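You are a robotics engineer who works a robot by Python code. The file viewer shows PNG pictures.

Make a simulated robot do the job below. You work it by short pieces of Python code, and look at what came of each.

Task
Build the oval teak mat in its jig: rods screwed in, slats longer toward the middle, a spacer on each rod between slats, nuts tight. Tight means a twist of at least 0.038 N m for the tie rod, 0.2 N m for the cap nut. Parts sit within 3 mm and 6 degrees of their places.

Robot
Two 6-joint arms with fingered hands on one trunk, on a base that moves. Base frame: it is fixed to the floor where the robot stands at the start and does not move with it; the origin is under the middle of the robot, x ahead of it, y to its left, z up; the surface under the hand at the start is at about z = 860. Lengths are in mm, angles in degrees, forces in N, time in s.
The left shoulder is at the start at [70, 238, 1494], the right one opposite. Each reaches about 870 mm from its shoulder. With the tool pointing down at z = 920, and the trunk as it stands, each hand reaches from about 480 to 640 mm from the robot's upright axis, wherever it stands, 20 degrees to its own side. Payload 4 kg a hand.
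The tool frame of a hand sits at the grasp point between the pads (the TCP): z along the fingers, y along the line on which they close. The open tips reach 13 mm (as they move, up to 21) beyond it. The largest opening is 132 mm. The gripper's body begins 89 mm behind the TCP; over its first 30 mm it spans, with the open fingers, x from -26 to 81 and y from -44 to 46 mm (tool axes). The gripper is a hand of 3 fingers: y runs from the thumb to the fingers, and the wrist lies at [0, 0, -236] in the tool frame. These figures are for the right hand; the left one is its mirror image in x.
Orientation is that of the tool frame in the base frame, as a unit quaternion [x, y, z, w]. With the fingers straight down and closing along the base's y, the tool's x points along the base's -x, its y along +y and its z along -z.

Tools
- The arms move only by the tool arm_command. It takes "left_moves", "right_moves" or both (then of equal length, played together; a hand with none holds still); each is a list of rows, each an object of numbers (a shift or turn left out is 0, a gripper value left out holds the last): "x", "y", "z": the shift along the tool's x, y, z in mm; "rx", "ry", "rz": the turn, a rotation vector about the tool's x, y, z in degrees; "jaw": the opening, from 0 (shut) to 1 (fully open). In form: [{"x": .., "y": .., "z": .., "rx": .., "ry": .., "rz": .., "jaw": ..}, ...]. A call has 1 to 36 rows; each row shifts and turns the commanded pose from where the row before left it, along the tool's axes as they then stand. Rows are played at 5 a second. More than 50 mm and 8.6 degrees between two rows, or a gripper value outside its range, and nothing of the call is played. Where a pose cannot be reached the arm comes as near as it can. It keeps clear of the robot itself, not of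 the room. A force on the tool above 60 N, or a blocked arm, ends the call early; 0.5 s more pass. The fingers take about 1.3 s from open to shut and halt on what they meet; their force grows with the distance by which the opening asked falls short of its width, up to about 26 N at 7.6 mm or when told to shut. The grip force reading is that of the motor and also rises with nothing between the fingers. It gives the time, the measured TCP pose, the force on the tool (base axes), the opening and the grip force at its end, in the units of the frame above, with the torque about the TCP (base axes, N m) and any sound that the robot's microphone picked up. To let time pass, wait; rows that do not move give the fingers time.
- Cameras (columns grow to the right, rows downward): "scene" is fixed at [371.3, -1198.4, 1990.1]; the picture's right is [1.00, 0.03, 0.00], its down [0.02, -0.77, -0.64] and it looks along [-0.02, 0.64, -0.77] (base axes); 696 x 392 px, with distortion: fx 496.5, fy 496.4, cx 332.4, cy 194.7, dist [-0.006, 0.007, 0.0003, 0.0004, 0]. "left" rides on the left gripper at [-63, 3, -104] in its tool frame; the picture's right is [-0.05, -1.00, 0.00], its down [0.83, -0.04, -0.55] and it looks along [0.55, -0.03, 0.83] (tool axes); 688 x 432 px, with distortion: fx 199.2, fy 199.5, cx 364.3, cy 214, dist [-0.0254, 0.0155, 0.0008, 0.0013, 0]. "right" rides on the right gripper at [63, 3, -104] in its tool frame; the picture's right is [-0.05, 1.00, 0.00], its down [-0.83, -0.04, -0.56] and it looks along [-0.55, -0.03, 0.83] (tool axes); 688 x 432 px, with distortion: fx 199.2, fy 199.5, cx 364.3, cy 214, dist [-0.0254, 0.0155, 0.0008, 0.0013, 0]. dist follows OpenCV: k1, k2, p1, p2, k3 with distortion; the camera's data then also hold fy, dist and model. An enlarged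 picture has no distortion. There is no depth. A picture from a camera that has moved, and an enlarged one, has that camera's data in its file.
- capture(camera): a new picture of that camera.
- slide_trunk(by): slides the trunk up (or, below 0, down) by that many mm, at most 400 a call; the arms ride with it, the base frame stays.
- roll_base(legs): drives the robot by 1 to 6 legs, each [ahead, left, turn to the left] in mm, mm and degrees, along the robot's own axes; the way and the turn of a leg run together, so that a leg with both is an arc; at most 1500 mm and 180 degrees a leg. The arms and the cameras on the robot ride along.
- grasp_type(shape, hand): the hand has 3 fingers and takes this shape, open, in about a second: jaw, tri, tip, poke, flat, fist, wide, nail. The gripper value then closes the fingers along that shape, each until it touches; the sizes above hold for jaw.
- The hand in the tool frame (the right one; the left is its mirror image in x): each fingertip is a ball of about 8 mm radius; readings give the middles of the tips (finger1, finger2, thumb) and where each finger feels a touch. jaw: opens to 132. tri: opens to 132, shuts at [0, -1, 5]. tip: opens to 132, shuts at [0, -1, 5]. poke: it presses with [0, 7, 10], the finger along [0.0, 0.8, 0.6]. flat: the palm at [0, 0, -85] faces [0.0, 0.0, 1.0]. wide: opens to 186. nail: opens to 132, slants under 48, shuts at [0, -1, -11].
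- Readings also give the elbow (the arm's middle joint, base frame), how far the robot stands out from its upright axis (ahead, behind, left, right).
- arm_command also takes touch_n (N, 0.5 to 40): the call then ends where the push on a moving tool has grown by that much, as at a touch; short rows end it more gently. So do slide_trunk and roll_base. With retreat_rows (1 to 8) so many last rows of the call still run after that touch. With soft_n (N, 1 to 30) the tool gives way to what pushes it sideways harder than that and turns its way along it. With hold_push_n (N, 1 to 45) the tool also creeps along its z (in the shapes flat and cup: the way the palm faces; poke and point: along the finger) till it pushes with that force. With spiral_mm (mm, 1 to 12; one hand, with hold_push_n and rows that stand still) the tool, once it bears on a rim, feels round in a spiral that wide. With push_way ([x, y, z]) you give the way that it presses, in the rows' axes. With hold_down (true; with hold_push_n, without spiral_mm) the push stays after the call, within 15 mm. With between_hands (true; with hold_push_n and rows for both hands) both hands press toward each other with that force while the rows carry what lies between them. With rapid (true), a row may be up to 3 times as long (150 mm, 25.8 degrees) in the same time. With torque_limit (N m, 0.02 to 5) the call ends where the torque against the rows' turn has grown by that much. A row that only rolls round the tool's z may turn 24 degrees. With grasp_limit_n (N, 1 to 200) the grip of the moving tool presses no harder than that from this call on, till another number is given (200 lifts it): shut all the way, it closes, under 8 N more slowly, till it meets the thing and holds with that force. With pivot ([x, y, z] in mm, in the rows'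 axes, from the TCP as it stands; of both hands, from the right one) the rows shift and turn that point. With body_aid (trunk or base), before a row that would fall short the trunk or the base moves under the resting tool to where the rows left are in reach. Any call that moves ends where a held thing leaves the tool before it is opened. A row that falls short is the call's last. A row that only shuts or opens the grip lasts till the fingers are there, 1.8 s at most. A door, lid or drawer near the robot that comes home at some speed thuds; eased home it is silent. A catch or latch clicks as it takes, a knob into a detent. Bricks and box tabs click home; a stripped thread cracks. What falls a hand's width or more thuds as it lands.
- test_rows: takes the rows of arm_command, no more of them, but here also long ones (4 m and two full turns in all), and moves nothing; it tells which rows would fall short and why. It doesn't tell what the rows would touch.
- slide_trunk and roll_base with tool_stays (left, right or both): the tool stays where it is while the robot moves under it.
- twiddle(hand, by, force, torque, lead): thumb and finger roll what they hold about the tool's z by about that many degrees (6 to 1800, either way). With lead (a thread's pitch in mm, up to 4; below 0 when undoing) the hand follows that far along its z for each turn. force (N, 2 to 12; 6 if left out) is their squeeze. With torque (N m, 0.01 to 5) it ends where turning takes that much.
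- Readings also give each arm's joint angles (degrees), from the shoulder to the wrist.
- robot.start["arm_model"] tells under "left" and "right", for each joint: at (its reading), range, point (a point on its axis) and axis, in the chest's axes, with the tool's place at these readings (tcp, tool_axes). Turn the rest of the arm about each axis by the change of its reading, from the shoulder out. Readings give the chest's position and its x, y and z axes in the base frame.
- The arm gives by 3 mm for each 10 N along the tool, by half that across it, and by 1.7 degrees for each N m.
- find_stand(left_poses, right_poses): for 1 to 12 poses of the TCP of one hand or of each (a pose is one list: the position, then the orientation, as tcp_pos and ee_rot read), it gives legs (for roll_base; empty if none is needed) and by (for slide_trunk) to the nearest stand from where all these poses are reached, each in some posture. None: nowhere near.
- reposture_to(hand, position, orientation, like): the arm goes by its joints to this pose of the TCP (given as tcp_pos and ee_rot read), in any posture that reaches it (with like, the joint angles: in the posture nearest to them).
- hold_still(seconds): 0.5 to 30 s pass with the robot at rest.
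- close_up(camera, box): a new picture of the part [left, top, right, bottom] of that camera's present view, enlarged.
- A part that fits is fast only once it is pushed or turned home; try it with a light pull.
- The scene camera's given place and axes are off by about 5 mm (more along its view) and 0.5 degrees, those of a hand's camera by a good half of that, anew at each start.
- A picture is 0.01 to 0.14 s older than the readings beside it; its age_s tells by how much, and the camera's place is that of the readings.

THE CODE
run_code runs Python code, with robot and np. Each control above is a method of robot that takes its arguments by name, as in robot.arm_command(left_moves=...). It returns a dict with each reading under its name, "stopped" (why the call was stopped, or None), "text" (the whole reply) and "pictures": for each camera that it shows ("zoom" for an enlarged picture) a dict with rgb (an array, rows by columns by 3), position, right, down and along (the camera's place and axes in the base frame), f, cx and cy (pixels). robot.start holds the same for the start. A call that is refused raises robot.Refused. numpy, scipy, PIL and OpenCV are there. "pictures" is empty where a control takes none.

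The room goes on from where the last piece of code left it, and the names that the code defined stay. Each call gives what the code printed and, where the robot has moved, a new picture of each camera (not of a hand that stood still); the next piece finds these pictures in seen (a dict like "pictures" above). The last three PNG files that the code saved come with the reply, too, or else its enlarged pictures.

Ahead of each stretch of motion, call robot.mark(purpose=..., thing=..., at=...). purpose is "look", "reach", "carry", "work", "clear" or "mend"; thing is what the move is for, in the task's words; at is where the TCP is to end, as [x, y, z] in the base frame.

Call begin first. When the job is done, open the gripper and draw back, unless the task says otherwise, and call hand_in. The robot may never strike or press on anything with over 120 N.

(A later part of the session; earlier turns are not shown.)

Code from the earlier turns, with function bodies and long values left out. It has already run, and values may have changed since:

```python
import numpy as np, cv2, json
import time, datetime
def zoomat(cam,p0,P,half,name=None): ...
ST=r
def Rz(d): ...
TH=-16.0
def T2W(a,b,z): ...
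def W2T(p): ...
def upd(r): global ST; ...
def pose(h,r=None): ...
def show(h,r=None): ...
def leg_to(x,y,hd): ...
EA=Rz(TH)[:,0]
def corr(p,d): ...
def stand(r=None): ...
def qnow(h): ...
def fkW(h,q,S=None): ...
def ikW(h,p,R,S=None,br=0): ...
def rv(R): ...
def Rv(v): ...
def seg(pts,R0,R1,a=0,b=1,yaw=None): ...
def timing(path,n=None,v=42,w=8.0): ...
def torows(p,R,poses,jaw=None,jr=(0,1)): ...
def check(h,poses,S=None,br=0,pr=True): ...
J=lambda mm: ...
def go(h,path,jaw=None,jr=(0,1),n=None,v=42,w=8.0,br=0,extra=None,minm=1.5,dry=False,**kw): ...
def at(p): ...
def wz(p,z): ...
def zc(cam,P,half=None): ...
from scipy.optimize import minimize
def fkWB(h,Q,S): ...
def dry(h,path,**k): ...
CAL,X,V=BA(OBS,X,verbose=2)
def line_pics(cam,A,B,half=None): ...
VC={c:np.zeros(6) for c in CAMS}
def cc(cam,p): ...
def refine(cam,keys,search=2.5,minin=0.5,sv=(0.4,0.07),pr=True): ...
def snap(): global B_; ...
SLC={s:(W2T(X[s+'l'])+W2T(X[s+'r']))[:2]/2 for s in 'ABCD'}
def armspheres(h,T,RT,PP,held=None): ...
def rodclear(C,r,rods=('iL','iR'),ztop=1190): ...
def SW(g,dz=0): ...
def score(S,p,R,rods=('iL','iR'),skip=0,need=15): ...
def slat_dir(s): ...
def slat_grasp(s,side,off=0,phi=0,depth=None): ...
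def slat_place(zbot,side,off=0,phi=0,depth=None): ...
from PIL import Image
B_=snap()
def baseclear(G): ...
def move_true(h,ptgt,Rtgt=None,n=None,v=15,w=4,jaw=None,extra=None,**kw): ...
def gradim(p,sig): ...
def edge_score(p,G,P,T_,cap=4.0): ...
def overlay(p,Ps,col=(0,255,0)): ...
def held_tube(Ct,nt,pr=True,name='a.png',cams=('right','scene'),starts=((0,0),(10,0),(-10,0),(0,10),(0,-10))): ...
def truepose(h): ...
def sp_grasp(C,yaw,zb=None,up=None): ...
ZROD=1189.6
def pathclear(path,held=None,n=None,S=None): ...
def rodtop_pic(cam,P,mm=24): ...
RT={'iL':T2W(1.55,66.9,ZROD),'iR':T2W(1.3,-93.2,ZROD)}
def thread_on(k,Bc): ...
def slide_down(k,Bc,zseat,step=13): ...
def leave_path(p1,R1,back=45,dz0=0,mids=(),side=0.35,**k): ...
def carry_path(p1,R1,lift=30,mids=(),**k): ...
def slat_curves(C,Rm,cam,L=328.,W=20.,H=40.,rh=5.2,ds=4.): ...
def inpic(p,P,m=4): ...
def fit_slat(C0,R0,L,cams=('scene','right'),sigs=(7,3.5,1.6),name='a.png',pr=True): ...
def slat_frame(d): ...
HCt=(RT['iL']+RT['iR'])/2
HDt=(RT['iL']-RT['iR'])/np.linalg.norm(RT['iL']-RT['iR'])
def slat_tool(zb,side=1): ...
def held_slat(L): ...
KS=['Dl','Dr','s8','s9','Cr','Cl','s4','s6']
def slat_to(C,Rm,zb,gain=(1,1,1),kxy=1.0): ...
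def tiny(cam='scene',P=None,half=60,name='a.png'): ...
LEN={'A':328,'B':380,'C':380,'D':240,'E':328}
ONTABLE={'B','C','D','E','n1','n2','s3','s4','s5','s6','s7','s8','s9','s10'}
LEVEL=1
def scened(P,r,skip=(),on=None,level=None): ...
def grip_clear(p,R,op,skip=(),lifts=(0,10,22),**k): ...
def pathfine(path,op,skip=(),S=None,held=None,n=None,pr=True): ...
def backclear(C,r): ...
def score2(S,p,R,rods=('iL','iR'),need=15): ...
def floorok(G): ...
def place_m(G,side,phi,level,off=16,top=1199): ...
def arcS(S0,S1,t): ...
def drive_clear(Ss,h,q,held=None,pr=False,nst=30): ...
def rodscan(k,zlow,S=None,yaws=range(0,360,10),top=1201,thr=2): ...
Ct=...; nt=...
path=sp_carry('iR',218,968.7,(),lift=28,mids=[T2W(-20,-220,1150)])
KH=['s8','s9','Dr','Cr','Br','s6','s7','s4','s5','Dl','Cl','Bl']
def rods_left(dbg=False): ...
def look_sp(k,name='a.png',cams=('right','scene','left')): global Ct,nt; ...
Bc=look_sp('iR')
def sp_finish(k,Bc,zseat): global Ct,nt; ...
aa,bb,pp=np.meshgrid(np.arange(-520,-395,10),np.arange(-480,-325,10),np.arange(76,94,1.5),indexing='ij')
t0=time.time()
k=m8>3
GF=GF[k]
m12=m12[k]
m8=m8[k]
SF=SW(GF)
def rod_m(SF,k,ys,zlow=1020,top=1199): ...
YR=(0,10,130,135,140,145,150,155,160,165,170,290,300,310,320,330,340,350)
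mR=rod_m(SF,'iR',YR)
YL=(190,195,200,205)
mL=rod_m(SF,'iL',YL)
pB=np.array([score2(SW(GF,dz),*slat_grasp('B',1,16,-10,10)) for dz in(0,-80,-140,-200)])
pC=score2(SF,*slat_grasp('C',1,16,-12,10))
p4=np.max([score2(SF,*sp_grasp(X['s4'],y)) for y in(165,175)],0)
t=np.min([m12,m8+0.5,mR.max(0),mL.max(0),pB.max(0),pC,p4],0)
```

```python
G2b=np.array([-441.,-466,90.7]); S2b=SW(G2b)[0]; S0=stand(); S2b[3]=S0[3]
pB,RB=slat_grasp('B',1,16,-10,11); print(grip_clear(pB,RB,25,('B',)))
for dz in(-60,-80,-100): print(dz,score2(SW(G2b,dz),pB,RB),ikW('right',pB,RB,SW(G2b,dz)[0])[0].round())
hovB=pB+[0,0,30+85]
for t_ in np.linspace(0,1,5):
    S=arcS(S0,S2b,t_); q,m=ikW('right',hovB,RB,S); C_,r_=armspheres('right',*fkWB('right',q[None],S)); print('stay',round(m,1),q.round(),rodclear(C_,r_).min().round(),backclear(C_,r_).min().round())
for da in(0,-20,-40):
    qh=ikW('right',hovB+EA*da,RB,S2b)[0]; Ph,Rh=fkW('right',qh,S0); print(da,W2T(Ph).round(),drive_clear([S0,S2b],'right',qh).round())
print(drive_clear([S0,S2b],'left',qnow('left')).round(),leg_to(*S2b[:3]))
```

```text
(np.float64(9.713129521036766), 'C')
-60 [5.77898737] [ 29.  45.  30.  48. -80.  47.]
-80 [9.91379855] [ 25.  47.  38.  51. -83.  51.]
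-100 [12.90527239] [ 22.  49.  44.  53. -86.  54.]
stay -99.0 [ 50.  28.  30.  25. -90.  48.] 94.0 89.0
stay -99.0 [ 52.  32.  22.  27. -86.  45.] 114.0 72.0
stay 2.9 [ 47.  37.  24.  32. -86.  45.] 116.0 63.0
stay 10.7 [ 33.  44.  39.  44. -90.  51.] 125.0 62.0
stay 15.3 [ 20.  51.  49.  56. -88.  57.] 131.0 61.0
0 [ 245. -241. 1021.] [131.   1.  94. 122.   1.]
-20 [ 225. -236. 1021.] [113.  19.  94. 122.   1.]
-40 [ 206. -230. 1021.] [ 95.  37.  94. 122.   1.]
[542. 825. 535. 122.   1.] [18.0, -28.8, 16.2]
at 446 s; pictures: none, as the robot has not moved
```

```python
pre=wz(pB-EA*42,1032); qh=ikW('right',pre,RB,S2b)[0]; Ph,Rh=fkW('right',qh,S0); print(W2T(Ph),drive_clear([S0,S2b],'right',qh).round())
Sd=S2b+[0,0,0,-85]; C_,r_=armspheres('right',*fkWB('right',qh[None],Sd)); print(rodclear(C_,r_).min(),scened(C_[0],r_))
path=leave_path(Ph,Rh,back=35,clear=25,floor=975,mids=[T2W(80,-200,1040)]); ps=pathclear(path); pathfine(path,22); dry('right',path)
q,m=check('right',ps); C_,r_=armspheres('right',*fkWB('right',q,S0)); print(backclear(C_,r_).min(1).round())
```

```text
[ 204.20081406 -229.7767642  1031.98628012] [ 93.  37. 106. 122.   1.]
93.1824337542851 {'n2': np.float64(267.2991157718384), 'B': np.float64(29.20715622434227), 's5': np.float64(137.14476169364625), 'C': np.float64(21.04220957416088), 'E': np.float64(215.16200210713825), 'D': np.float64(47.52267281598449), 's8': np.float64(233.26707739098103), 's4': np.float64(113.90631197354728), 's6': np.float64(200.79540257844485), 's7': np.float64(281.63734075353415), 's9': np.float64(283.72910471901787), 'n1': np.float64(230.0571623999066), 'back': np.float64(86.35042010699806), 'shelf': np.float64(123.66561403602802), 'jig': np.float64(83.39675573641878), 'stack': np.float64(77.30616250998938), 'rack0': np.float64(273.6058163572416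), 'rack1': np.float64(292.61908978107573)}
   plan len 284 rot 164 floor 30.3 back 34 obst 28.3 zmax 1032 m 14.4 cost 20.5
   plan len 283 rot 164 floor 31.7 back 34 obst 28.5 zmax 1032 m 14.3 cost 20.5
right 24 rows; min margin 14.4 at 22 [ 10.  53.  66.  61. -89.  66.] max joint step 9.4 end [ 11.  53.  64.  61. -89.  68.]
rod clear [ -9.  14.  32.  35.  35.  32.  30.  33.  33.  39.  51.  49.  42.  44.  53.  69.  88. 110. 133. 158. 172. 181. 187. 189.]
tcp [[0, -101, 999], [-17, -150, 1019], [-8, -173, 1020], [12, -183, 1020], [35, -187, 1020], [58, -190, 1020], [82, -194, 1022], [106, -200, 1024], [129, -208, 1026], [154, -217, 1028], [180, -224, 1030], [201, -229, 1032]]
stack:13 stack:32 stack:34 stack:35 stack:36 stack:37 stack:39 stack:38 stack:38 stack:38 stack:39 stack:42 stack:48 stack:56 stack:65 stack:74 stack:82 stack:89 stack:96 C:99 C:100 C:101 B:102 B:102 back:95 back:86 back:76 back:65 back:59 back:56
every row is in reach
right 24 rows; min margin 14.4 at 22 [ 10.  53.  66.  61. -89.  66.] max joint step 9.4 end [ 11.  53.  64.  61. -89.  68.]
[251. 267. 279. 280. 278. 274. 268. 261. 249. 233. 217. 201. 186. 172. 158. 144. 130. 116. 100.  83.  67.  51.  41.  36.]
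at 446 s; pictures: scene
```

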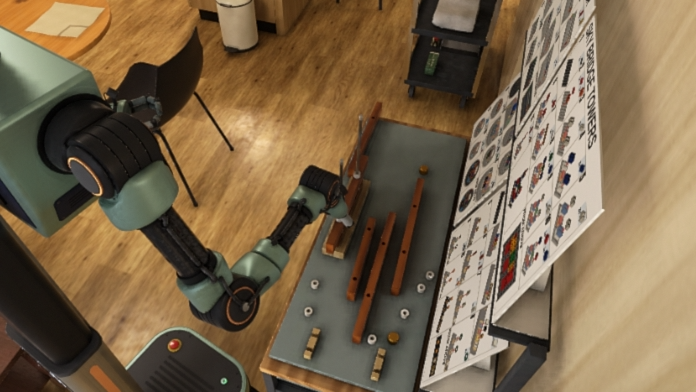

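```python
robot.mark(purpose='clear',thing='spacer',at=at(pose('right')[0]))
r=upd(robot.arm_command(right_moves=[{'jaw':J(22)}])); show('right')
robot.mark(purpose='reach',thing='slat',at=at(pB))
path=leave_path(Ph,Rh,back=35,clear=25,floor=975); r=go('right',path,jaw=(22,27),jr=(0.4,0.45)); assert r['stopped'] is None
r=upd(robot.roll_base(legs=[leg_to(*S2b[:3])])); S=stand(); print(r['stopped'],r.get('cut short'),W2T(np.r_[S[:2],0]).round(1),S[2]-TH,S[3]); show('right')
print('pick',[(dz,score2((S+[0,0,0,dz])[None],pB,RB).round(1)) for dz in(-60,-85,-100)])
for ph in(-12,-10,-8,-6): print(ph,[score2(S[None],*slat_place(z,1,16,ph,11),need=0)[0].round(1) for z in(1199,1100,981)])
rodscan('iR',1020,top=1199); rodscan('iL',1020,top=1199,thr=6)
```

```text
right t 447.3 stop: None p [ 377.8 -413.7  986.4] T [  4.1 -91.1 986.4] z [ 0.203  0.374 -0.905] x [-0.727 -0.562 -0.395] 
   F [0.0, 0.4, -0.4] M [-0.04, -0.04, -0.01] open 21.5 grip 0.0 tips [[12.0, 18.6, 6.0], [-11.6, 18.1, 4.6], [0.6, -20.3, 4.1]] q [-4.1, 24.9, 0.0, 100.6, 24.2, -70.1, -66.5]
    {'left_mean force': [0.15, -0.26, 0.09], 'right_mean force': [0.23, -0.21, 0.18], "right joints allow a turn about the tool's z of": [240.0, -100.0]}
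   plan len 284 rot 164 floor 31.3 back 34 obst 28.5 zmax 1032 m 14.3 cost 20.5
right 24 rows; min margin 14.3 at 21 [  9.  53.  69.  61. -89.  64.] max joint step 9.3 end [ 11.  53.  64.  61. -89.  68.]
right t 453.3 stop: None p [ 533.2 -599.4 1031.6] T [ 204.6 -226.8 1031.6] z [-0.154  0.088 -0.984] x [ 0.496  0.868 -0.001] 
   F [0.4, -0.5, -0.7] M [-0.02, -0.01, 0.01] open 26.1 grip 0.0 tips [[12.1, 20.7, 6.0], [-11.8, 21.6, 4.3], [0.9, -22.2, 4.1]] q [9.8, 54.2, 0.0, 65.3, 62.8, -88.8, 68.1]
    {"right joints allow a turn about the tool's z of": [100.0, -240.0]}
   err [ 0.4  3.  -0.4] [0.02 0.23 0.39]
None None [-442.6 -466.1    0. ] 91.5 -5.2000000000000455
right t 455.2 stop: None p [ 520.9 -393.4 1030.1] T [ 136.   -32.2 1030.1] z [-0.177  0.04  -0.983] x [ 0.23   0.973 -0.001] 
   F [0.2, 0.2, 0.1] M [0.02, 0.02, -0.04] open 26.1 grip 0.0 tips [[12.1, 20.7, 6.0], [-11.8, 21.6, 4.3], [0.9, -22.2, 4.1]] q [10.0, 54.1, 0.0, 65.1, 62.7, -88.8, 68.0]
pick [(-60, array([7.])), (-85, array([11.5])), (-100, array([13.6]))]
-12 [np.float64(4.6), np.float64(10.0), np.float64(13.1)]
-10 [np.float64(5.2), np.float64(10.4), np.float64(11.9)]
-8 [np.float64(5.9), np.float64(10.9), np.float64(10.7)]
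-6 [np.float64(6.7), np.float64(11.4), np.float64(9.8)]
   iR 150 3.0 [  -6.   76.  133.   56. -108.   51.] occl [-32.]
   iL 200 10.7 [  18.   45.  110.   34. -104.  -27.] occl [17.]
   iL 210 8.4 [ 15.  51. 110.  42. -98. -34.] occl [3.]
   iL 220 6.2 [ 13.  56. 109.  49. -92. -42.] occl [-10.]
   iL 230 6.2 [ 11.  60. 108.  56. -87. -51.] occl [-20.]
   iL 240 8.1 [ 11.  62. 106.  62. -84. -62.] occl [-25.]
   iL 250 9.5 [ 11.  63. 103.  68. -83. -74.] occl [-22.]
   iL 260 9.9 [ 13.  62.  99.  72. -84. -87.] occl [-16.]
   iL 270 10.9 [ 16.  60.  95.  74. -88. -99.] occl [-12.]
   iL 280 12.3 [  19.   57.   91.   75.  -93. -112.] occl [-9.]
   iL 290 13.9 [  24.   54.   87.   74.  -99. -124.] occl [-6.]
   iL 300 10.5 [  28.   51.   82.   72. -104. -135.] occl [-6.]
at 455 s; pictures: scene, right, left
```

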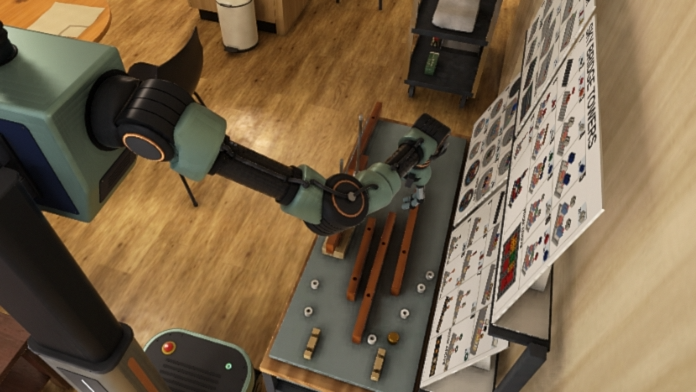

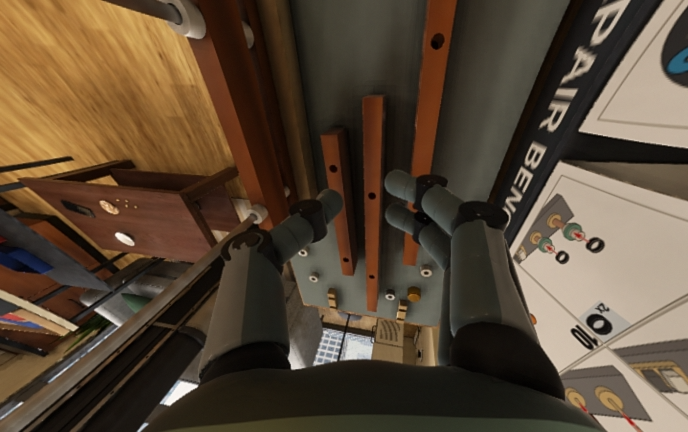

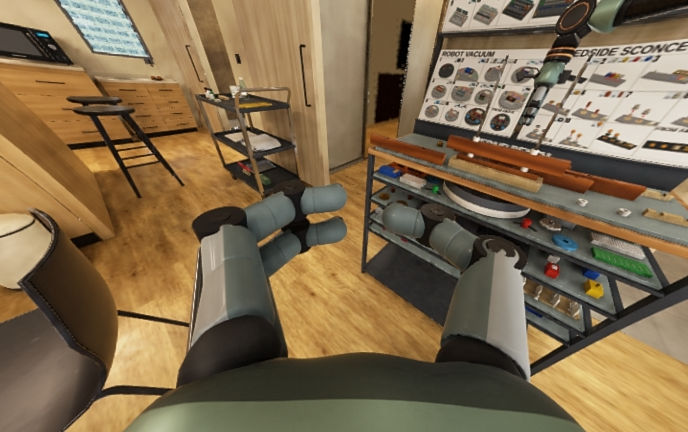

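```python
for ph in(-6,-4,-2,0): print(ph,[score2(S[None],*slat_place(z,1,16,ph,12),need=0)[0].round(1) for z in(1199,1100,981)],score2((S+[0,0,0,-85])[None],*slat_grasp('B',1,16,ph,12)),grip_clear(*slat_grasp('B',1,16,ph,12),25,('B',)))
r=upd(robot.slide_trunk(by=-85)); show('right'); print(stand())
snap(); refine('scene',['s8','s9','s6','s7','s4','s5','Cr','Dr'],pr=False); refine('right',KH)
pt,Rt=truepose('right'); print(W2T(pt))
tiny('right',X['Bl'],120)
```

```text
-6 [np.float64(6.7), np.float64(11.5), np.float64(9.8)] [15.32402132] (np.float64(7.488104712197806), 'C')
-4 [np.float64(7.4), np.float64(12.1), np.float64(9.0)] [15.97582724] (np.float64(6.670702971615462), 'C')
-2 [np.float64(5.1), np.float64(12.7), np.float64(8.4)] [15.89583134] (np.float64(5.63351043453997), 'C')
0 [np.float64(2.8), np.float64(11.4), np.float64(8.1)] [15.85238143] (np.float64(4.240516879432256), 'C')
right t 456.8 stop: None p [ 519.6 -393.1  947.9] T [134.7 -32.2 947.9] z [-0.171  0.04  -0.984] x [ 0.227  0.974 -0.   ] 
   F [0.3, 0.0, -0.3] M [-0.01, 0.0, -0.01] open 26.1 grip 0.1 tips [[12.1, 20.7, 6.0], [-11.8, 21.6, 4.3], [0.9, -22.2, 4.1]] q [10.0, 54.1, 0.0, 65.2, 62.7, -88.8, 68.1]
[-154.9 -651.1   75.5  -88.6]
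right [('s9', [0.8, -1.7]), ('Dr', [0.3, -1.6]), ('Cr', [0.4, -1.9]), ('Br', [0.4, -1.2]), ('s6', [0.8, -1.9]), ('s7', [0.7, -2.3]), ('Cl', [0.4, -1.2])] -> [ 0.09 -0.72 -0.48  0.09 -0.12  0.  ] res 2.1
[135.88771724 -32.95709505 947.00220118]
at 457 s; pictures: scene, right, left, a.png
```

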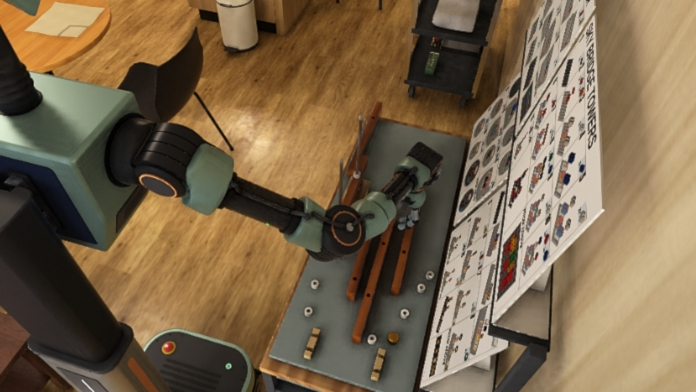

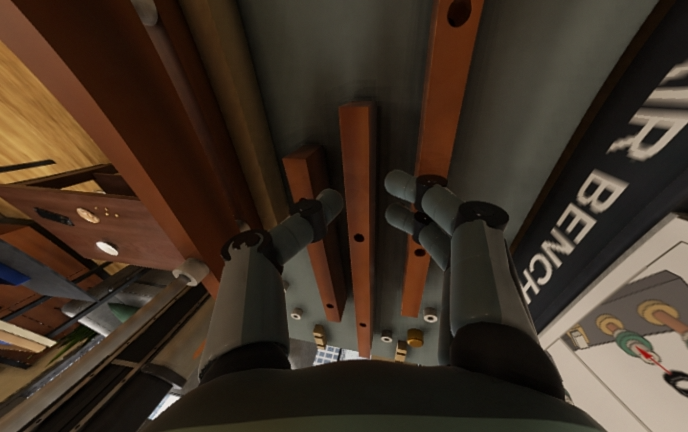

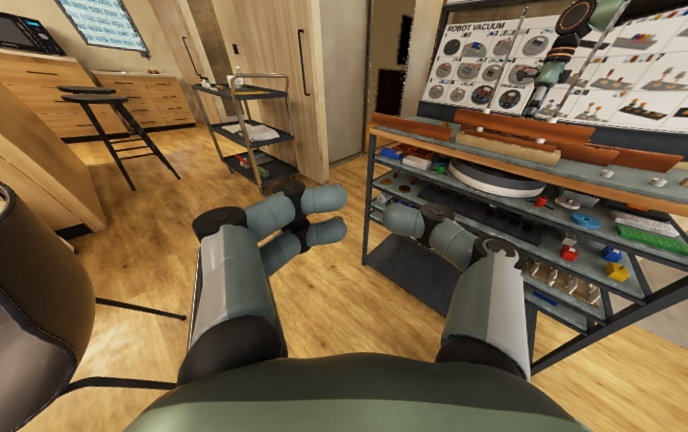

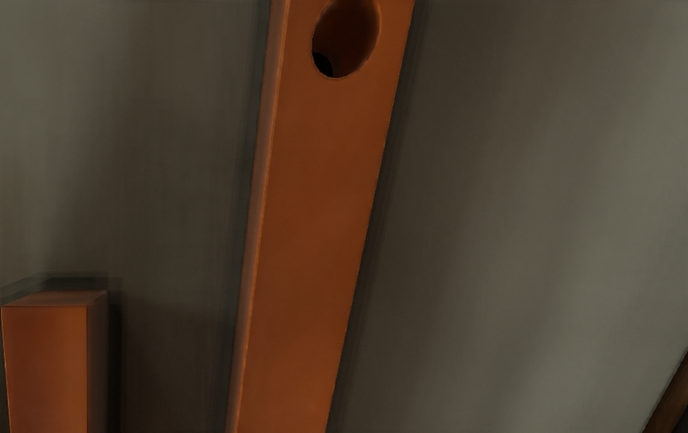

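```python
def slat_hover(s,phi,off,depth,keys,h=27,op=25.5,n=None):
    pg,Rg=slat_grasp(s,1,off,phi,depth); pt,Rt=truepose('right'); hov=pg+[0,0,h]
    ps=timing(seg([pt,wz(hov,max(hov[2],pt[2])),hov],Rt,Rg),n,v=22,w=4); check('right',ps)
    r=upd(robot.arm_command(right_moves=torows(pt,Rt,ps)+[{}])); show('right'); return slat_check(s,pg,Rg,keys)
def slat_check(s,pg,Rg,keys):
    snap(); refine('right',keys); pt,Rt=truepose('right'); d=slat_dir(s); nn=np.cross(d,[0,0,1.]); c=T2W(*SLC[s],0)
    C,Rm=fit_slat(wz(c,912.3),slat_frame(d),LEN[s],cams=('right',),sigs=(3,1.5),name=None)
    offs=[(pt+Rt@np.array(t)-c)@nn for t in ST['right_fingertips']]; print('tips across',np.round(offs,1),'target err',(Rz(-TH)@(pt-pg)).round(1),(Rz(-TH)@rv(Rt@Rg.T)).round(2)); return pg,Rg
def slat_down(pg,Rg,f=20):
    pt,Rt=truepose('right'); d=pg-pt
    ps=[(pt+d*[a,a,w],Rt@Rv(rv(Rt.T@Rg)*a)) for a,w in((1,0.14),(1,0.4),(1,0.66),(1,0.88),(1,1))]
    r=upd(robot.arm_command(right_moves=torows(pt,Rt,ps)+[{}],touch_n=4)); show('right')
    if r['stopped'] is None:
        r=upd(robot.arm_command(right_moves=[{'jaw':0.0},{},{}],grasp_limit_n=f)); show('right'); return True
pB,RB=slat_hover('B',-6,17,12,KH)
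tiny('right',pB,120)
```

```text
right 5 rows; min margin 14.0 at 1 [ 13.  54.  60.  61. -88.  64.] max joint step 3.1 end [ 15.  53.  54.  56. -85.  61.]
right t 458.1 stop: None p [ 561.7 -409.7  931.4] T [179.7 -36.6 931.4] z [-0.108  0.022 -0.994] x [ 0.239  0.971 -0.005] 
   F [-0.2, 0.1, 0.2] M [0.03, 0.02, 0.01] open 26.1 grip 0.0 tips [[12.1, 20.7, 6.0], [-11.8, 21.6, 4.3], [0.9, -22.2, 4.1]] q [13.9, 53.0, 0.0, 56.1, 56.9, -85.8, 61.8]
    {"right joints allow a turn about the tool's z of": [110.0, -230.0]}
right [('Dr', [-1.2, 0.4]), ('Cr', [-1.0, 0.2]), ('Br', [-0.8, 0.9]), ('s6', [-0.8, 0.2]), ('s7', [-1.1, -0.1]), ('s5', [-0.7, 0.5]), ('Dl', [-0.8, 1.2])] -> [ 0.62  0.92  0.69  0.05  0.03 -0.06] res 1.0
slat top centre [178.4  -22.7  910.17] turn (about a,b,z) [-0.34 -0.42  1.98] moved [-1.64  0.48 -2.13 -0.21  0.69  0.09] sc 2.96 5
tips across [ 20.2  21.3 -22.2] target err [-0.2  0.2 25.9] [-0.14  0.33  0.13]
at 458 s; pictures: scene, right, a.png
```

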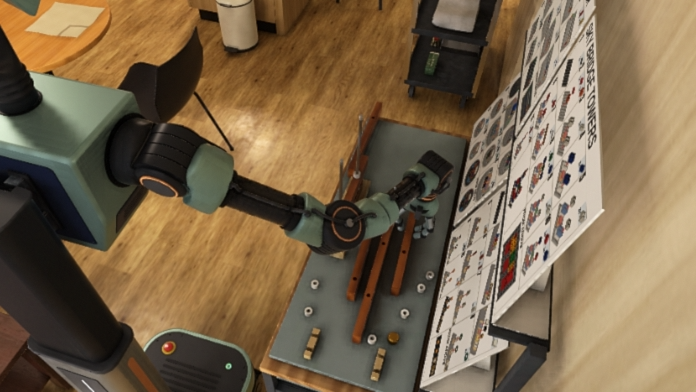

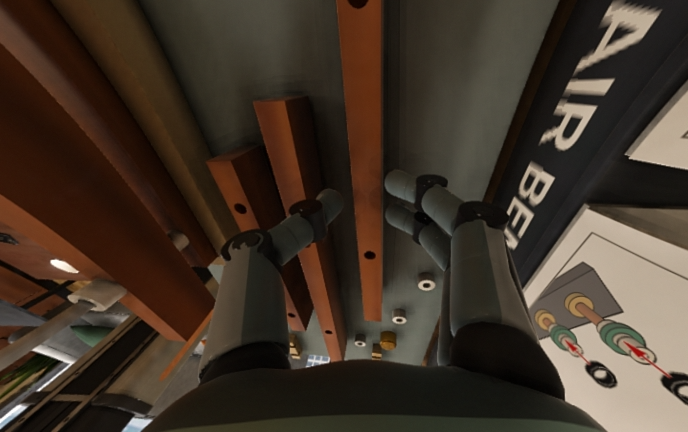

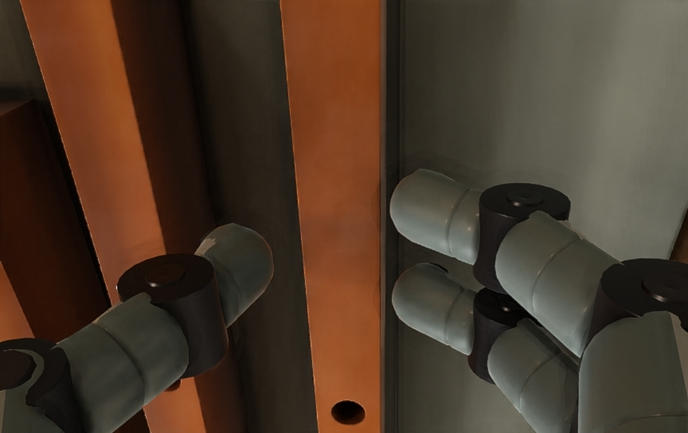

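```python
for W_ in(19.6,19.75,19.9):
    slat_curves.__defaults__=(328.,W_,40.,5.2,4.); print(W_,end=' '); fit_slat(wz(T2W(*SLC['B'],0),912.3),slat_frame(slat_dir('B')),380,cams=('right',),sigs=(2.5,1.5),name=None)
```

```text
19.6 slat top centre [178.64 -20.7  912.72] turn (about a,b,z) [ 0.09 -0.39  1.94] moved [ 0.35  0.16  0.42 -0.19 -0.17  0.  ] sc 2.96 5
19.75 slat top centre [178.54 -21.59 911.63] turn (about a,b,z) [-0.09 -0.41  1.96] moved [-0.53  0.29 -0.67 -0.21  0.19  0.04] sc 2.94 5
19.9 slat top centre [178.46 -22.21 910.8 ] turn (about a,b,z) [-0.23 -0.42  1.97] moved [-1.15  0.4  -1.5  -0.21  0.47  0.07] sc 2.97 5
at 458 s; pictures: 3238_zoom.png, 3239_zoom.png, 3240_zoom.png
```

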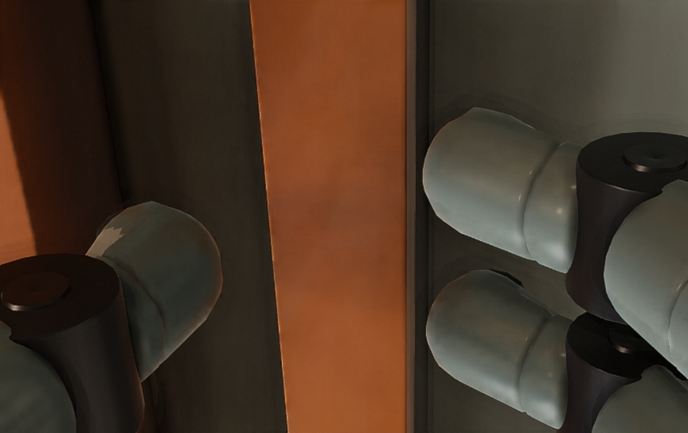

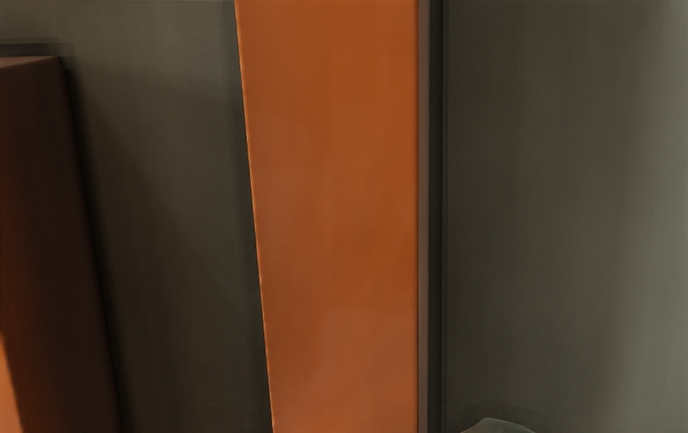

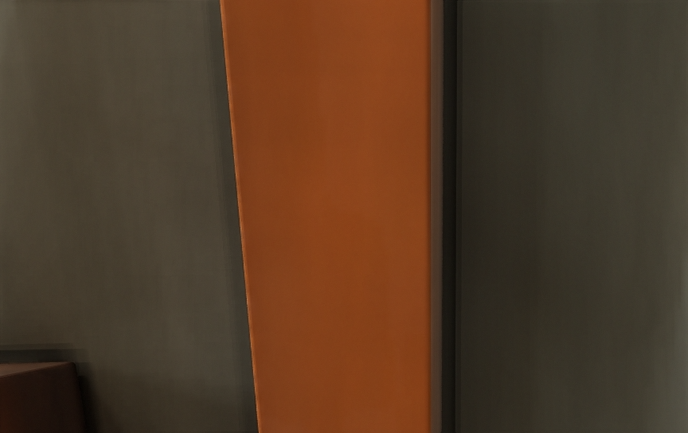

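```python
slat_curves.__defaults__=(328.,19.65,40.,5.2,4.)
ok=slat_down(pB+np.cross(slat_dir('B'),[0,0,1.])*0.5,RB,20)
if ok:
    snap(); refine('right',KH,pr=False); pt,Rt=truepose('right'); C,Rm=fit_slat(wz(T2W(*SLC['B'],0),912.3),slat_frame(slat_dir('B')),380,cams=('right',),sigs=(4,2.5,1.5),name=None)
    SCt=Rt.T@(C-pt); SRt=Rt.T@Rm; print(SCt,rv(SRt@np.diag([1,-1,-1])))
    ONTABLE.discard('B')
    robot.mark(purpose='carry',thing='slat',at=at(slat_place(980.7,1,17,-6,12)[0]))
    r=upd(robot.slide_trunk(by=88)); show('right'); print(stand(),r['trunk travel left (down, up)'])
    snap(); refine('scene',['s8','s9','s6','s7','s4','s5','Cr','Dr'],pr=False); refine('right',['s8','s9','Dr','Cr','s6','s7','s4','s5','Dl','Cl']); rods_left()
    pt,Rt=truepose('right'); C,Rm=fit_slat(pt+Rt@SCt,Rt@SRt,380,cams=('scene','right','left')); SCt=Rt.T@(C-pt); SRt=Rt.T@Rm; print(SCt,rv(SRt@np.diag([1,-1,-1])))
```

```text
right t 459.6 stop: None p [ 560.6 -411.3  905.1] T [179.1 -38.4 905.1] z [-0.098  0.022 -0.995] x [ 0.239  0.971 -0.002] 
   F [0.0, 0.8, -0.3] M [0.01, 0.01, -0.01] open 26.1 grip 0.0 tips [[12.1, 20.7, 6.0], [-11.8, 21.6, 4.3], [0.9, -22.2, 4.1]] q [15.4, 50.3, 0.0, 51.6, 53.8, -83.0, 59.2]
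    {"right joints allow a turn about the tool's z of": [110.0, -230.0]}
right t 460.9 stop: None p [ 560.9 -411.4  905.1] T [179.4 -38.4 905.1] z [-0.097  0.023 -0.995] x [ 0.239  0.971 -0.001] 
   F [0.0, 0.1, 0.0] M [-0.01, -0.05, -0.01] open 15.6 grip 20.4 tips [[11.8, 15.9, 4.8], [-12.1, 16.0, 5.2], [0.6, -15.8, 3.9]] q [15.4, 50.3, 0.0, 51.6, 53.8, -82.9, 59.2]
    {'left_mean force': [0.13, 0.03, -0.21], 'right_mean force': [0.27, 0.21, 0.57], 'right_touch': [[12.7, 11.3, 6.4], [-11.5, 10.5, 4.5], [-0.4, -9.9, 3.2]], "right joints allow a turn about the tool's z of": [110.0, -230.0]}
slat top centre [179.59 -18.97 914.29] turn (about a,b,z) [0.21 1.98 2.09] moved [ 2.05 -0.85  1.99  0.99 -0.5   0.3 ] sc 3.19 6
[19.75356812 -0.61738187 -9.5807154 ] [-3.73414457  0.34422733  0.18145879]
right t 462.6 stop: None p [ 560.7 -411.1  991.9] T [179.2 -38.2 991.9] z [-0.097  0.02  -0.995] x [ 0.239  0.971 -0.003] 
   F [0.9, 0.5, -2.0] M [-0.07, 0.0, 0.01] open 15.6 grip 19.7 tips [[11.8, 15.9, 4.8], [-12.1, 16.0, 5.2], [0.6, -15.8, 3.9]] q [15.4, 50.3, 0.0, 51.7, 53.8, -83.0, 59.4]
    {'right_touch': [[11.6, 9.8, 6.8], [-11.5, 10.1, 5.6], [0.2, -10.2, 3.5]]}
[-154.9 -651.1   75.5   -2.5] [-939.0, 1.0]
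right [('Dr', [-1.8, -0.7]), ('Cr', [-1.6, -0.9]), ('s6', [-1.2, -0.4]), ('Dl', [-1.7, 0.2])] -> [0.66 0.12 0.82 0.02 0.13 0.02] res 0.5
left cam turn [-0.044  0.169  0.156] sc 2.78
slat top centre [179.61 -20.89 999.16] turn (about a,b,z) [-1.49  2.39  2.46] moved [-2.32  0.34 -2.26  0.13  3.2   0.95] sc 2.56 13
[17.44410055 -0.81737731 -7.2926003 ] [-3.47224646 -1.27159658 -0.24253664]
at 463 s; pictures: scene, right, left, a.png
```

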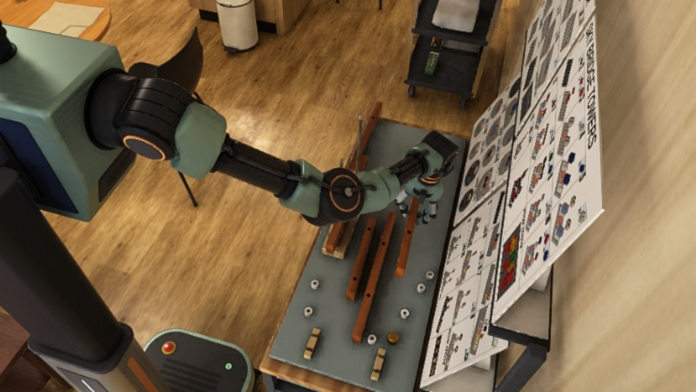

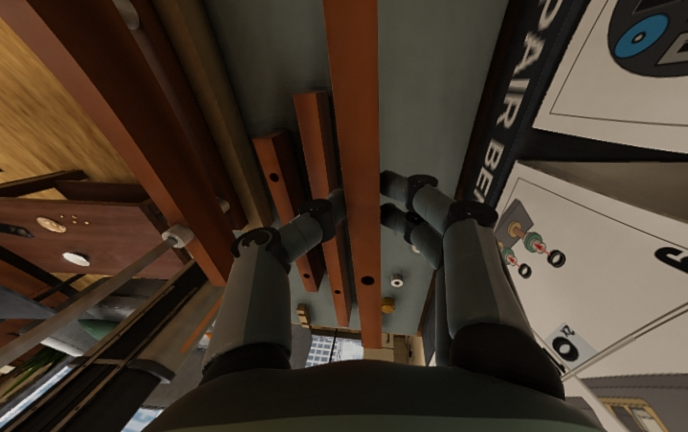

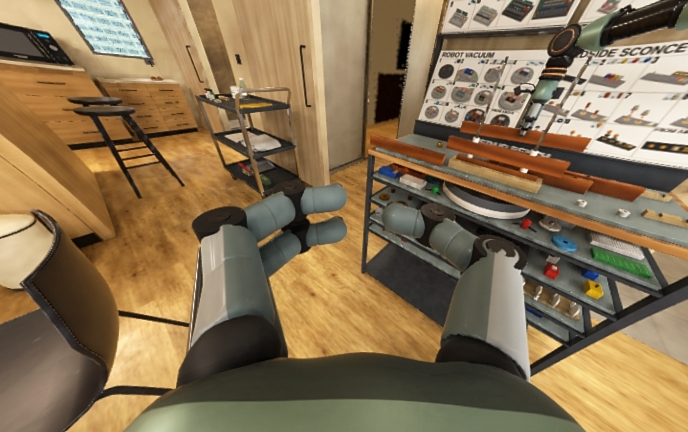

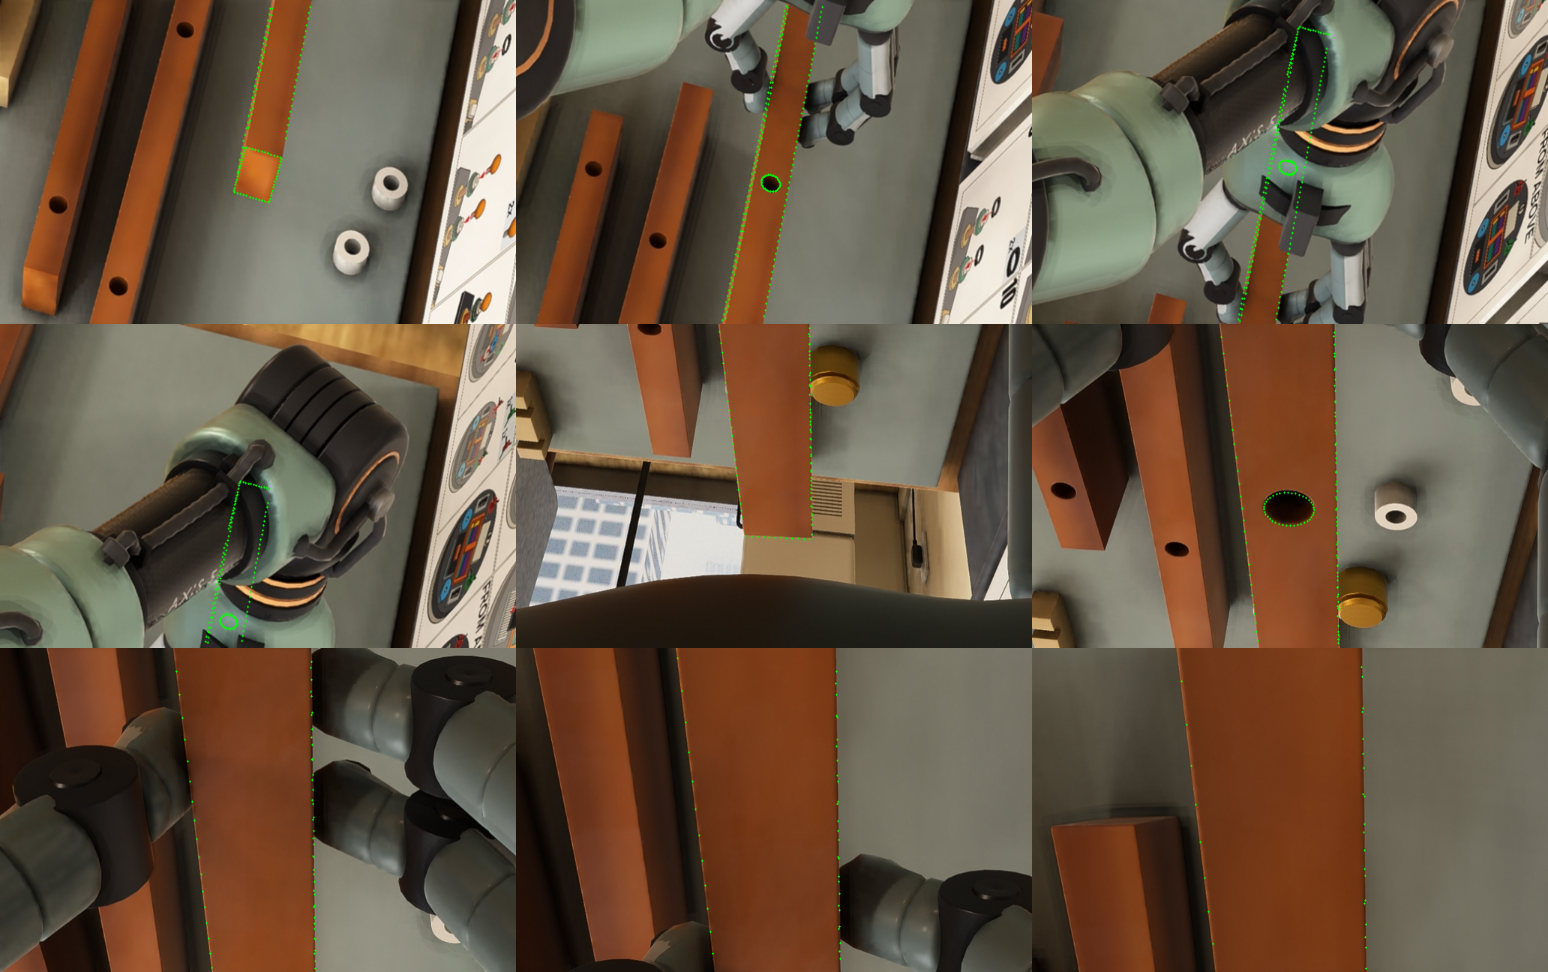

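```python
def fit_slat(C0,R0,L,cams=('scene','right'),sigs=(7,3.5,1.6),name='a.png',pr=True):
    ps=[]; isr=[]
    for c in cams:
        a=line_pics(c,C0-R0[:,0]*L/2-R0[:,2]*(10 if c!='left' else 20),C0+R0[:,0]*L/2-R0[:,2]*(10 if c!='left' else 20),70 if c=='right' else None); ps+=a; isr+=[c=='right' and len(cams)>1]*len(a)
    z=np.zeros(7); mk=lambda z:(C0+R0@z[:3],R0@Rv(z[3:6]*[2,0.5,0.5]))
    for s in sigs:
        GG=[gradim(p,s) for p in ps]; Cc,Rc=mk(z); base=[]
        for p in ps:
            P,T_=slat_curves(Cc,Rc,p['position'],L); k=inpic(p,P,10); base.append(((P[k]-Cc)@Rc,T_[k]@Rc))
        N=sum(len(b[0]) for b in base)
        def f(z):
            C,Rm=mk(z); return -sum(edge_score(p,G,C+(b[0]*[1,1+0.01*z[6]*i,1])@Rm.T,b[1]@Rm.T).sum() for p,G,b,i in zip(ps,GG,base,isr) if len(b[0]))/N+0.002*z[6]**2
        o=minimize(f,z,method='Nelder-Mead',options=dict(xatol=.01,fatol=1e-5,maxfev=1100,initial_simplex=z+np.vstack([np.zeros(7),0.2*s*np.eye(7)]))); z=o.x
    C,Rm=mk(z)
    if pr: print('slat top centre',W2T(C).round(2),'turn (about a,b,z)',(Rz(-TH)@rv(Rm@slat_frame(HDt*np.sign(Rm[:,0]@HDt)).T)).round(2),'moved',z.round(2),'sc %.2f'%-o.fun,len(ps))
    if name:
        sel=[p for p,i in zip(ps,isr) if not i]+[p for p,i in zip(ps,isr) if i][1:3]
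        ims=[cv2.resize(overlay(p,(lambda P:P[inpic(p,P)])(slat_curves(C,Rm,p['position'],L)[0])),(516,324)) for p in sel[:9]]
        while len(ims)%3: ims.append(ims[0]*0)
        Image.fromarray(np.vstack([np.hstack(ims[i:i+3]) for i in range(0,len(ims),3)])).save(name)
    return C,Rm
slat_curves.__defaults__=(328.,19.9,40.,5.2,4.)
for z in np.linspace(ZROD+11,980.7,6):
    sc,q,cl=score(stand()[None],*slat_tool(z),need=0); print(round(z),sc.round(1),q.round(),cl.round())
def slat_carry(L,mids,hov=11,clear=22,lift=0.01):
    p1,R1=slat_tool(ZROD+hov); HS=held_slat(L)
    path=carry_path(p1,R1,lift=lift,mids=mids,held=HS,clear=clear,ends=(0.08,0.85),floor=922); ps=pathclear(path,HS); assert dry('right',path)
    q,m=check('right',ps,pr=False); C_,r_=armspheres('right',*fkWB('right',q,stand()),HS); print('back',backclear(C_,r_).min(1).round())
    print([(W2T(p+R@(SCt+SRt@[-L/2,0,-40]))[[0,2]].round().tolist(),W2T(p+R@(SCt+SRt@[L/2,0,-40]))[[0,2]].round().tolist()) for p,R in ps]); return path
path=slat_carry(380,[T2W(130,-30,1200)])
```

```text
1201 [5.8] [[  10.   70.  109.   77. -103.  111.]] [59.]
1157 [7.6] [[   5.   67.  108.   72. -100.  109.]] [45.]
1113 [10.4] [[  2.  61. 105.  66. -98. 106.]] [44.]
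1069 [12.5] [[  1.  55. 102.  59. -96. 102.]] [15.]
1025 [10.1] [[  0.  49.  98.  53. -94.  98.]] [10.]
981 [10.1] [[  0.  43.  92.  47. -90.  93.]] [10.]
   plan len 341 rot 13 floor 57.0 back 55 obst 23.2 zmax 1253 m 4.0 cost 8.1
   plan len 341 rot 13 floor 57.0 back 55 obst 23.2 zmax 1253 m 4.0 cost 8.1
right 11 rows; min margin 4.0 at 8 [  11.   74.  105.   79. -104.  108.] max joint step 10.1 end [  10.   70.  109.   77. -103.  111.]
rod clear [122. 112.  96.  81.  68.  60.  47.  38.  33.  14.   4.]
tcp [[173, -37, 1005], [144, -36, 1065], [107, -33, 1130], [75, -29, 1197], [32, -29, 1253], [2, -30, 1233]]
every row is in reach
back [ 77.  88. 119. 153. 175. 185. 196. 205. 217. 216. 216.]
[([178.0, 979.0], [163.0, 966.0]), ([165.0, 1008.0], [151.0, 990.0]), ([148.0, 1043.0], [135.0, 1021.0]), ([130.0, 1076.0], [119.0, 1053.0]), ([112.0, 1108.0], [102.0, 1086.0]), ([94.0, 1139.0], [87.0, 1120.0]), ([77.0, 1171.0], [75.0, 1156.0]), ([59.0, 1202.0], [62.0, 1192.0]), ([30.0, 1222.0], [37.0, 1219.0]), ([10.0, 1209.0], [12.0, 1209.0]), ([1.0, 1201.0], [2.0, 1201.0])]
at 463 s; pictures: scene
```

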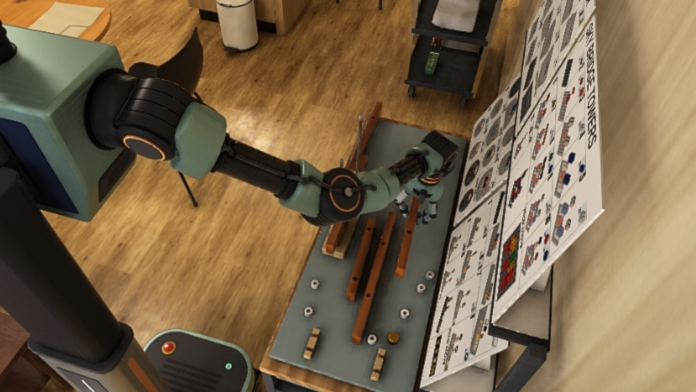

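```python
go('right',path,v=32,extra=[{}])
KS=['s8','s9','s6','s7','s4','s5','Cr','Dr','Cl','Dl']; KH=['s8','s9','Dr','Cr','s6','s7','s4','s5','Dl','Cl']
def look_slat(L,name='a.png',cams=('scene','left','right')):
    global SCt,SRt
    snap(); refine('scene',KS,pr=False); refine('right',KH,pr=True)
    if 'left' in cams: rods_left()
    pt,Rt=truepose('right'); C,Rm=fit_slat(pt+Rt@SCt,Rt@SRt,L,cams=cams,sigs=(5,2.8,1.5),name=name); SCt=Rt.T@(C-pt); SRt=Rt.T@Rm
    s=np.sign(Rm[:,0]@HDt)
    for k,x in(('iL',80*s),('iR',-80*s)): print('  ',k,'hole bottom - rod top',(Rz(-TH)@(C+Rm@[x,0,-40]-RT[k])).round(2),'hole top',(Rz(-TH)@(C+Rm@[x,0,0]-RT[k])).round(2))
    print('   in tool',SCt.round(2),rv(SRt@np.diag([1,-1,-1])).round(2)); return C,Rm
C,Rm=look_slat(380)
```

```text
right 13 rows; min margin 3.8 at 9 [  10.   74.  102.   78. -103.  105.] max joint step 8.3 end [  10.   70.  109.   77. -103.  111.]
right t 465.6 stop: None p [ 392.5 -356.2 1233.2] T [   2.4  -31.8 1233.2] z [-0.054  0.039 -0.998] x [0.286 0.958 0.022] 
   F [-0.5, -0.4, -1.8] M [-0.04, 0.01, -0.03] open 15.3 grip 19.6 tips [[12.4, 15.1, 6.4], [-12.0, 14.9, 5.0], [0.6, -15.8, 3.9]] q [9.2, 71.4, 0.0, 109.8, 78.4, -102.3, 111.9]
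    {'right_touch': [[11.9, 10.3, 6.2], [-11.6, 10.0, 4.7], [-0.5, -9.5, 2.7]], "right joints allow a turn about the tool's z of": [60.0, -280.0]}
   err [ 0.7 -1.4  0.3] [ 0.01  0.15 -0.27]
right [('s4', [-0.9, -0.5]), ('s5', [-1.0, -0.3]), ('Dl', [-1.0, -0.3]), ('Cl', [-1.0, -0.3])] -> [ 0.62 -0.14  0.08  0.03  0.04  0.  ] res 1.0
left cam turn [0.027 0.141 0.046] sc 2.86
slat top centre [   3.48  -12.49 1240.07] turn (about a,b,z) [-1.63  0.3  -0.24] moved [ 1.23 -0.15 -0.49  0.02  3.58 -0.05 -0.01] sc 2.40 13
   iL hole bottom - rod top [ 2.17 -0.56  8.21] hole top [ 2.38  0.58 48.2 ]
   iR hole bottom - rod top [ 1.51 -0.39 12.77] hole top [ 1.72  0.74 52.75]
   in tool [18.67 -0.64 -6.79] [-3.43 -3.06 -0.16]
at 466 s; pictures: scene, right, a.png
```

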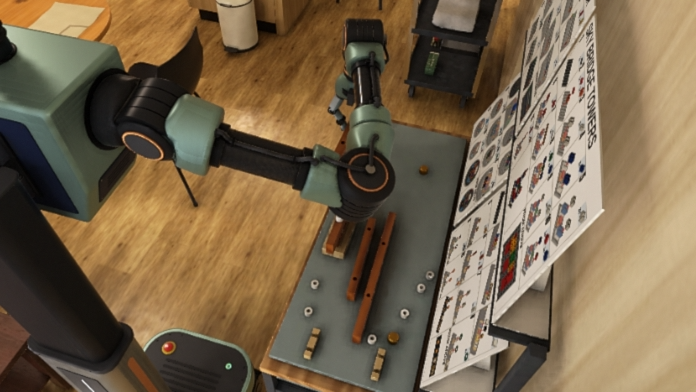

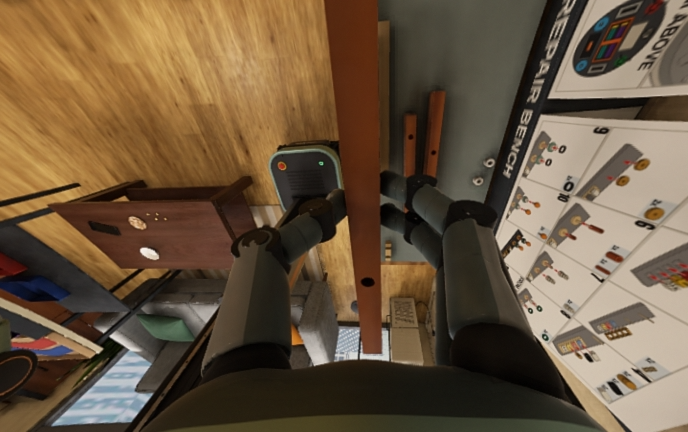

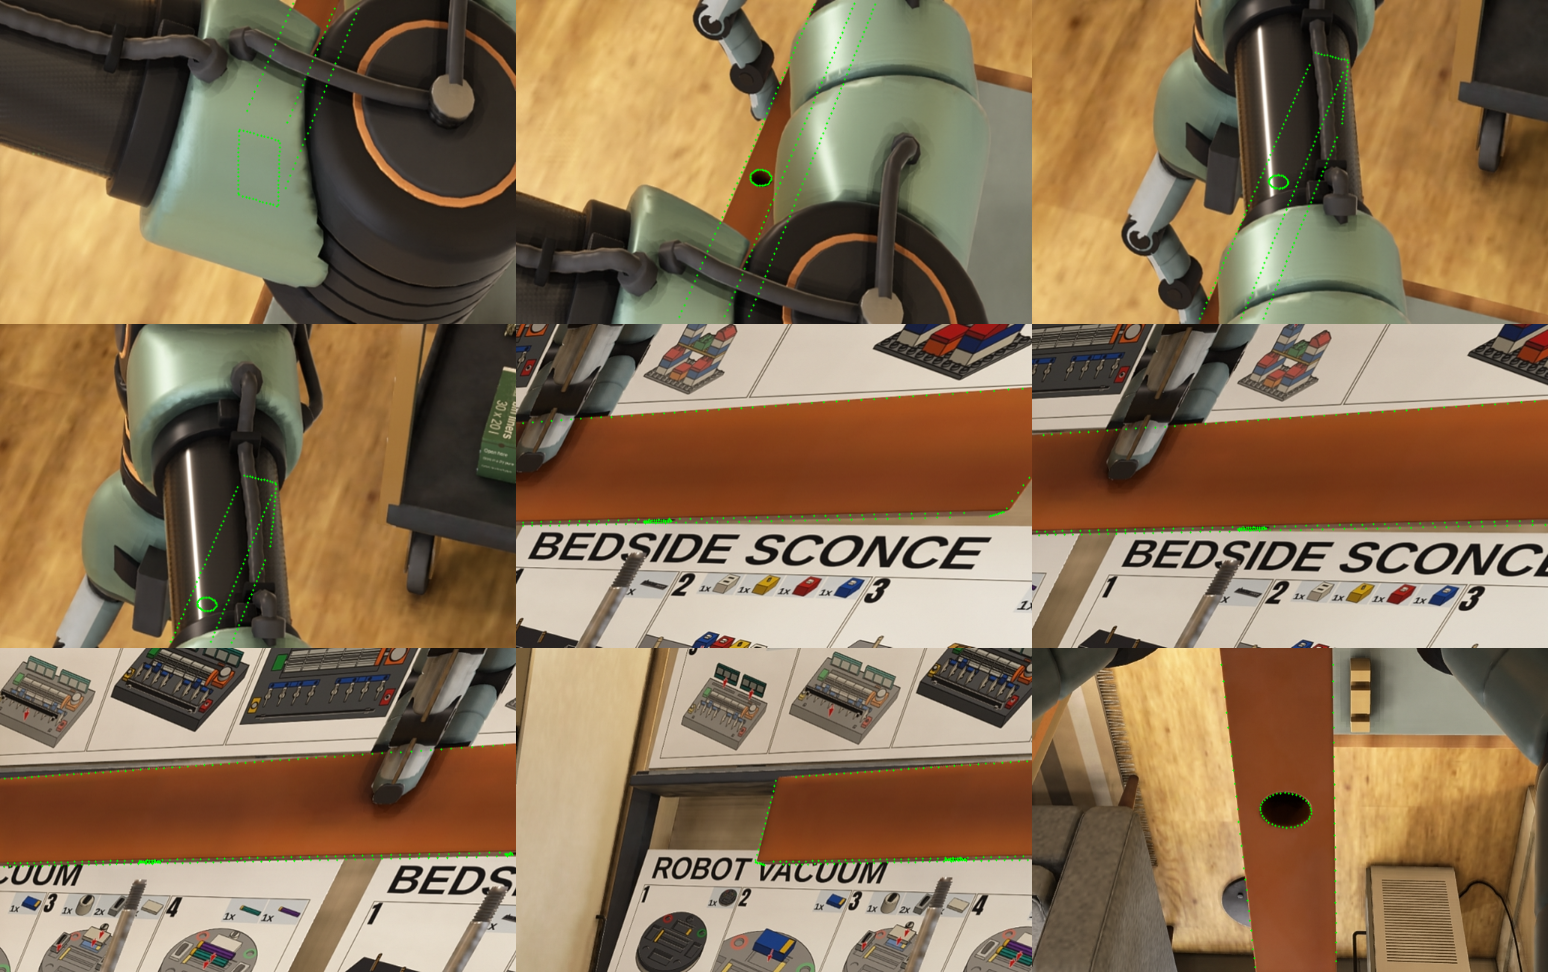

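```python
p1,R1=slat_to(C,Rm,ZROD+3.5,gain=(1,1,1)); print(ikW('right',p1,R1))
move_true('right',p1,R1,n=3,extra=[{}])
C,Rm=look_slat(380,name=None)
Image.fromarray(np.hstack([cv2.resize(zc(c,P_,h)['rgb'],(688,400)) for c,P_,h in(('scene',HCt,70),('left',HCt,57))])).save('a.png')
```

```text
(array([  3.79264471,  76.63065363, 110.34246116,  80.90011722, -94.16918735, 111.97442411]), np.float64(2.684673183688197))
right 3 rows; min margin 2.7 at 2 [  4.  77. 110.  81. -94. 112.] max joint step 3.4 end [  4.  77. 110.  81. -94. 112.]
right t 466.7 stop: None p [ 390.4 -354.3 1225. ] T [  -0.2  -30.5 1225. ] z [-0.039  0.066 -0.997] x [0.285 0.957 0.052] 
   F [-0.2, -0.7, -1.8] M [-0.07, 0.03, 0.02] open 15.3 grip 20.0 tips [[12.4, 15.1, 6.4], [-12.0, 14.9, 5.0], [0.6, -15.8, 3.9]] q [4.6, 75.9, 0.0, 111.8, 80.2, -95.4, 113.3]
    {'right_touch': [[11.1, 9.7, 6.4], [-11.7, 10.0, 5.0], [0.4, -10.0, 3.0]], "right joints allow a turn about the tool's z of": [60.0, -280.0]}
right [('s4', [-1.3, -1.2]), ('s5', [-1.3, -1.2]), ('Dl', [-1.5, -1.1]), ('Cl', [-1.4, -1.0])] -> [ 0.97 -0.36  0.03  0.11  0.06  0.02] res 0.8
left cam turn [0.028 0.143 0.043] sc 2.86
slat top centre [   0.34  -13.39 1233.73] turn (about a,b,z) [-0.17 -0.26 -0.29] moved [ 0.39 -0.08  0.28 -0.    0.61 -0.06 -0.5 ] sc 2.40 14
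   iL hole bottom - rod top [-0.5  -0.41  3.9 ] hole top [-0.68 -0.29 43.9 ]
   iR hole bottom - rod top [-1.3  -0.31  4.37] hole top [-1.48 -0.19 44.37]
   in tool [19.07 -0.58 -7.05] [-3.44 -3.36 -0.12]
at 467 s; pictures: scene, right, a.png
```

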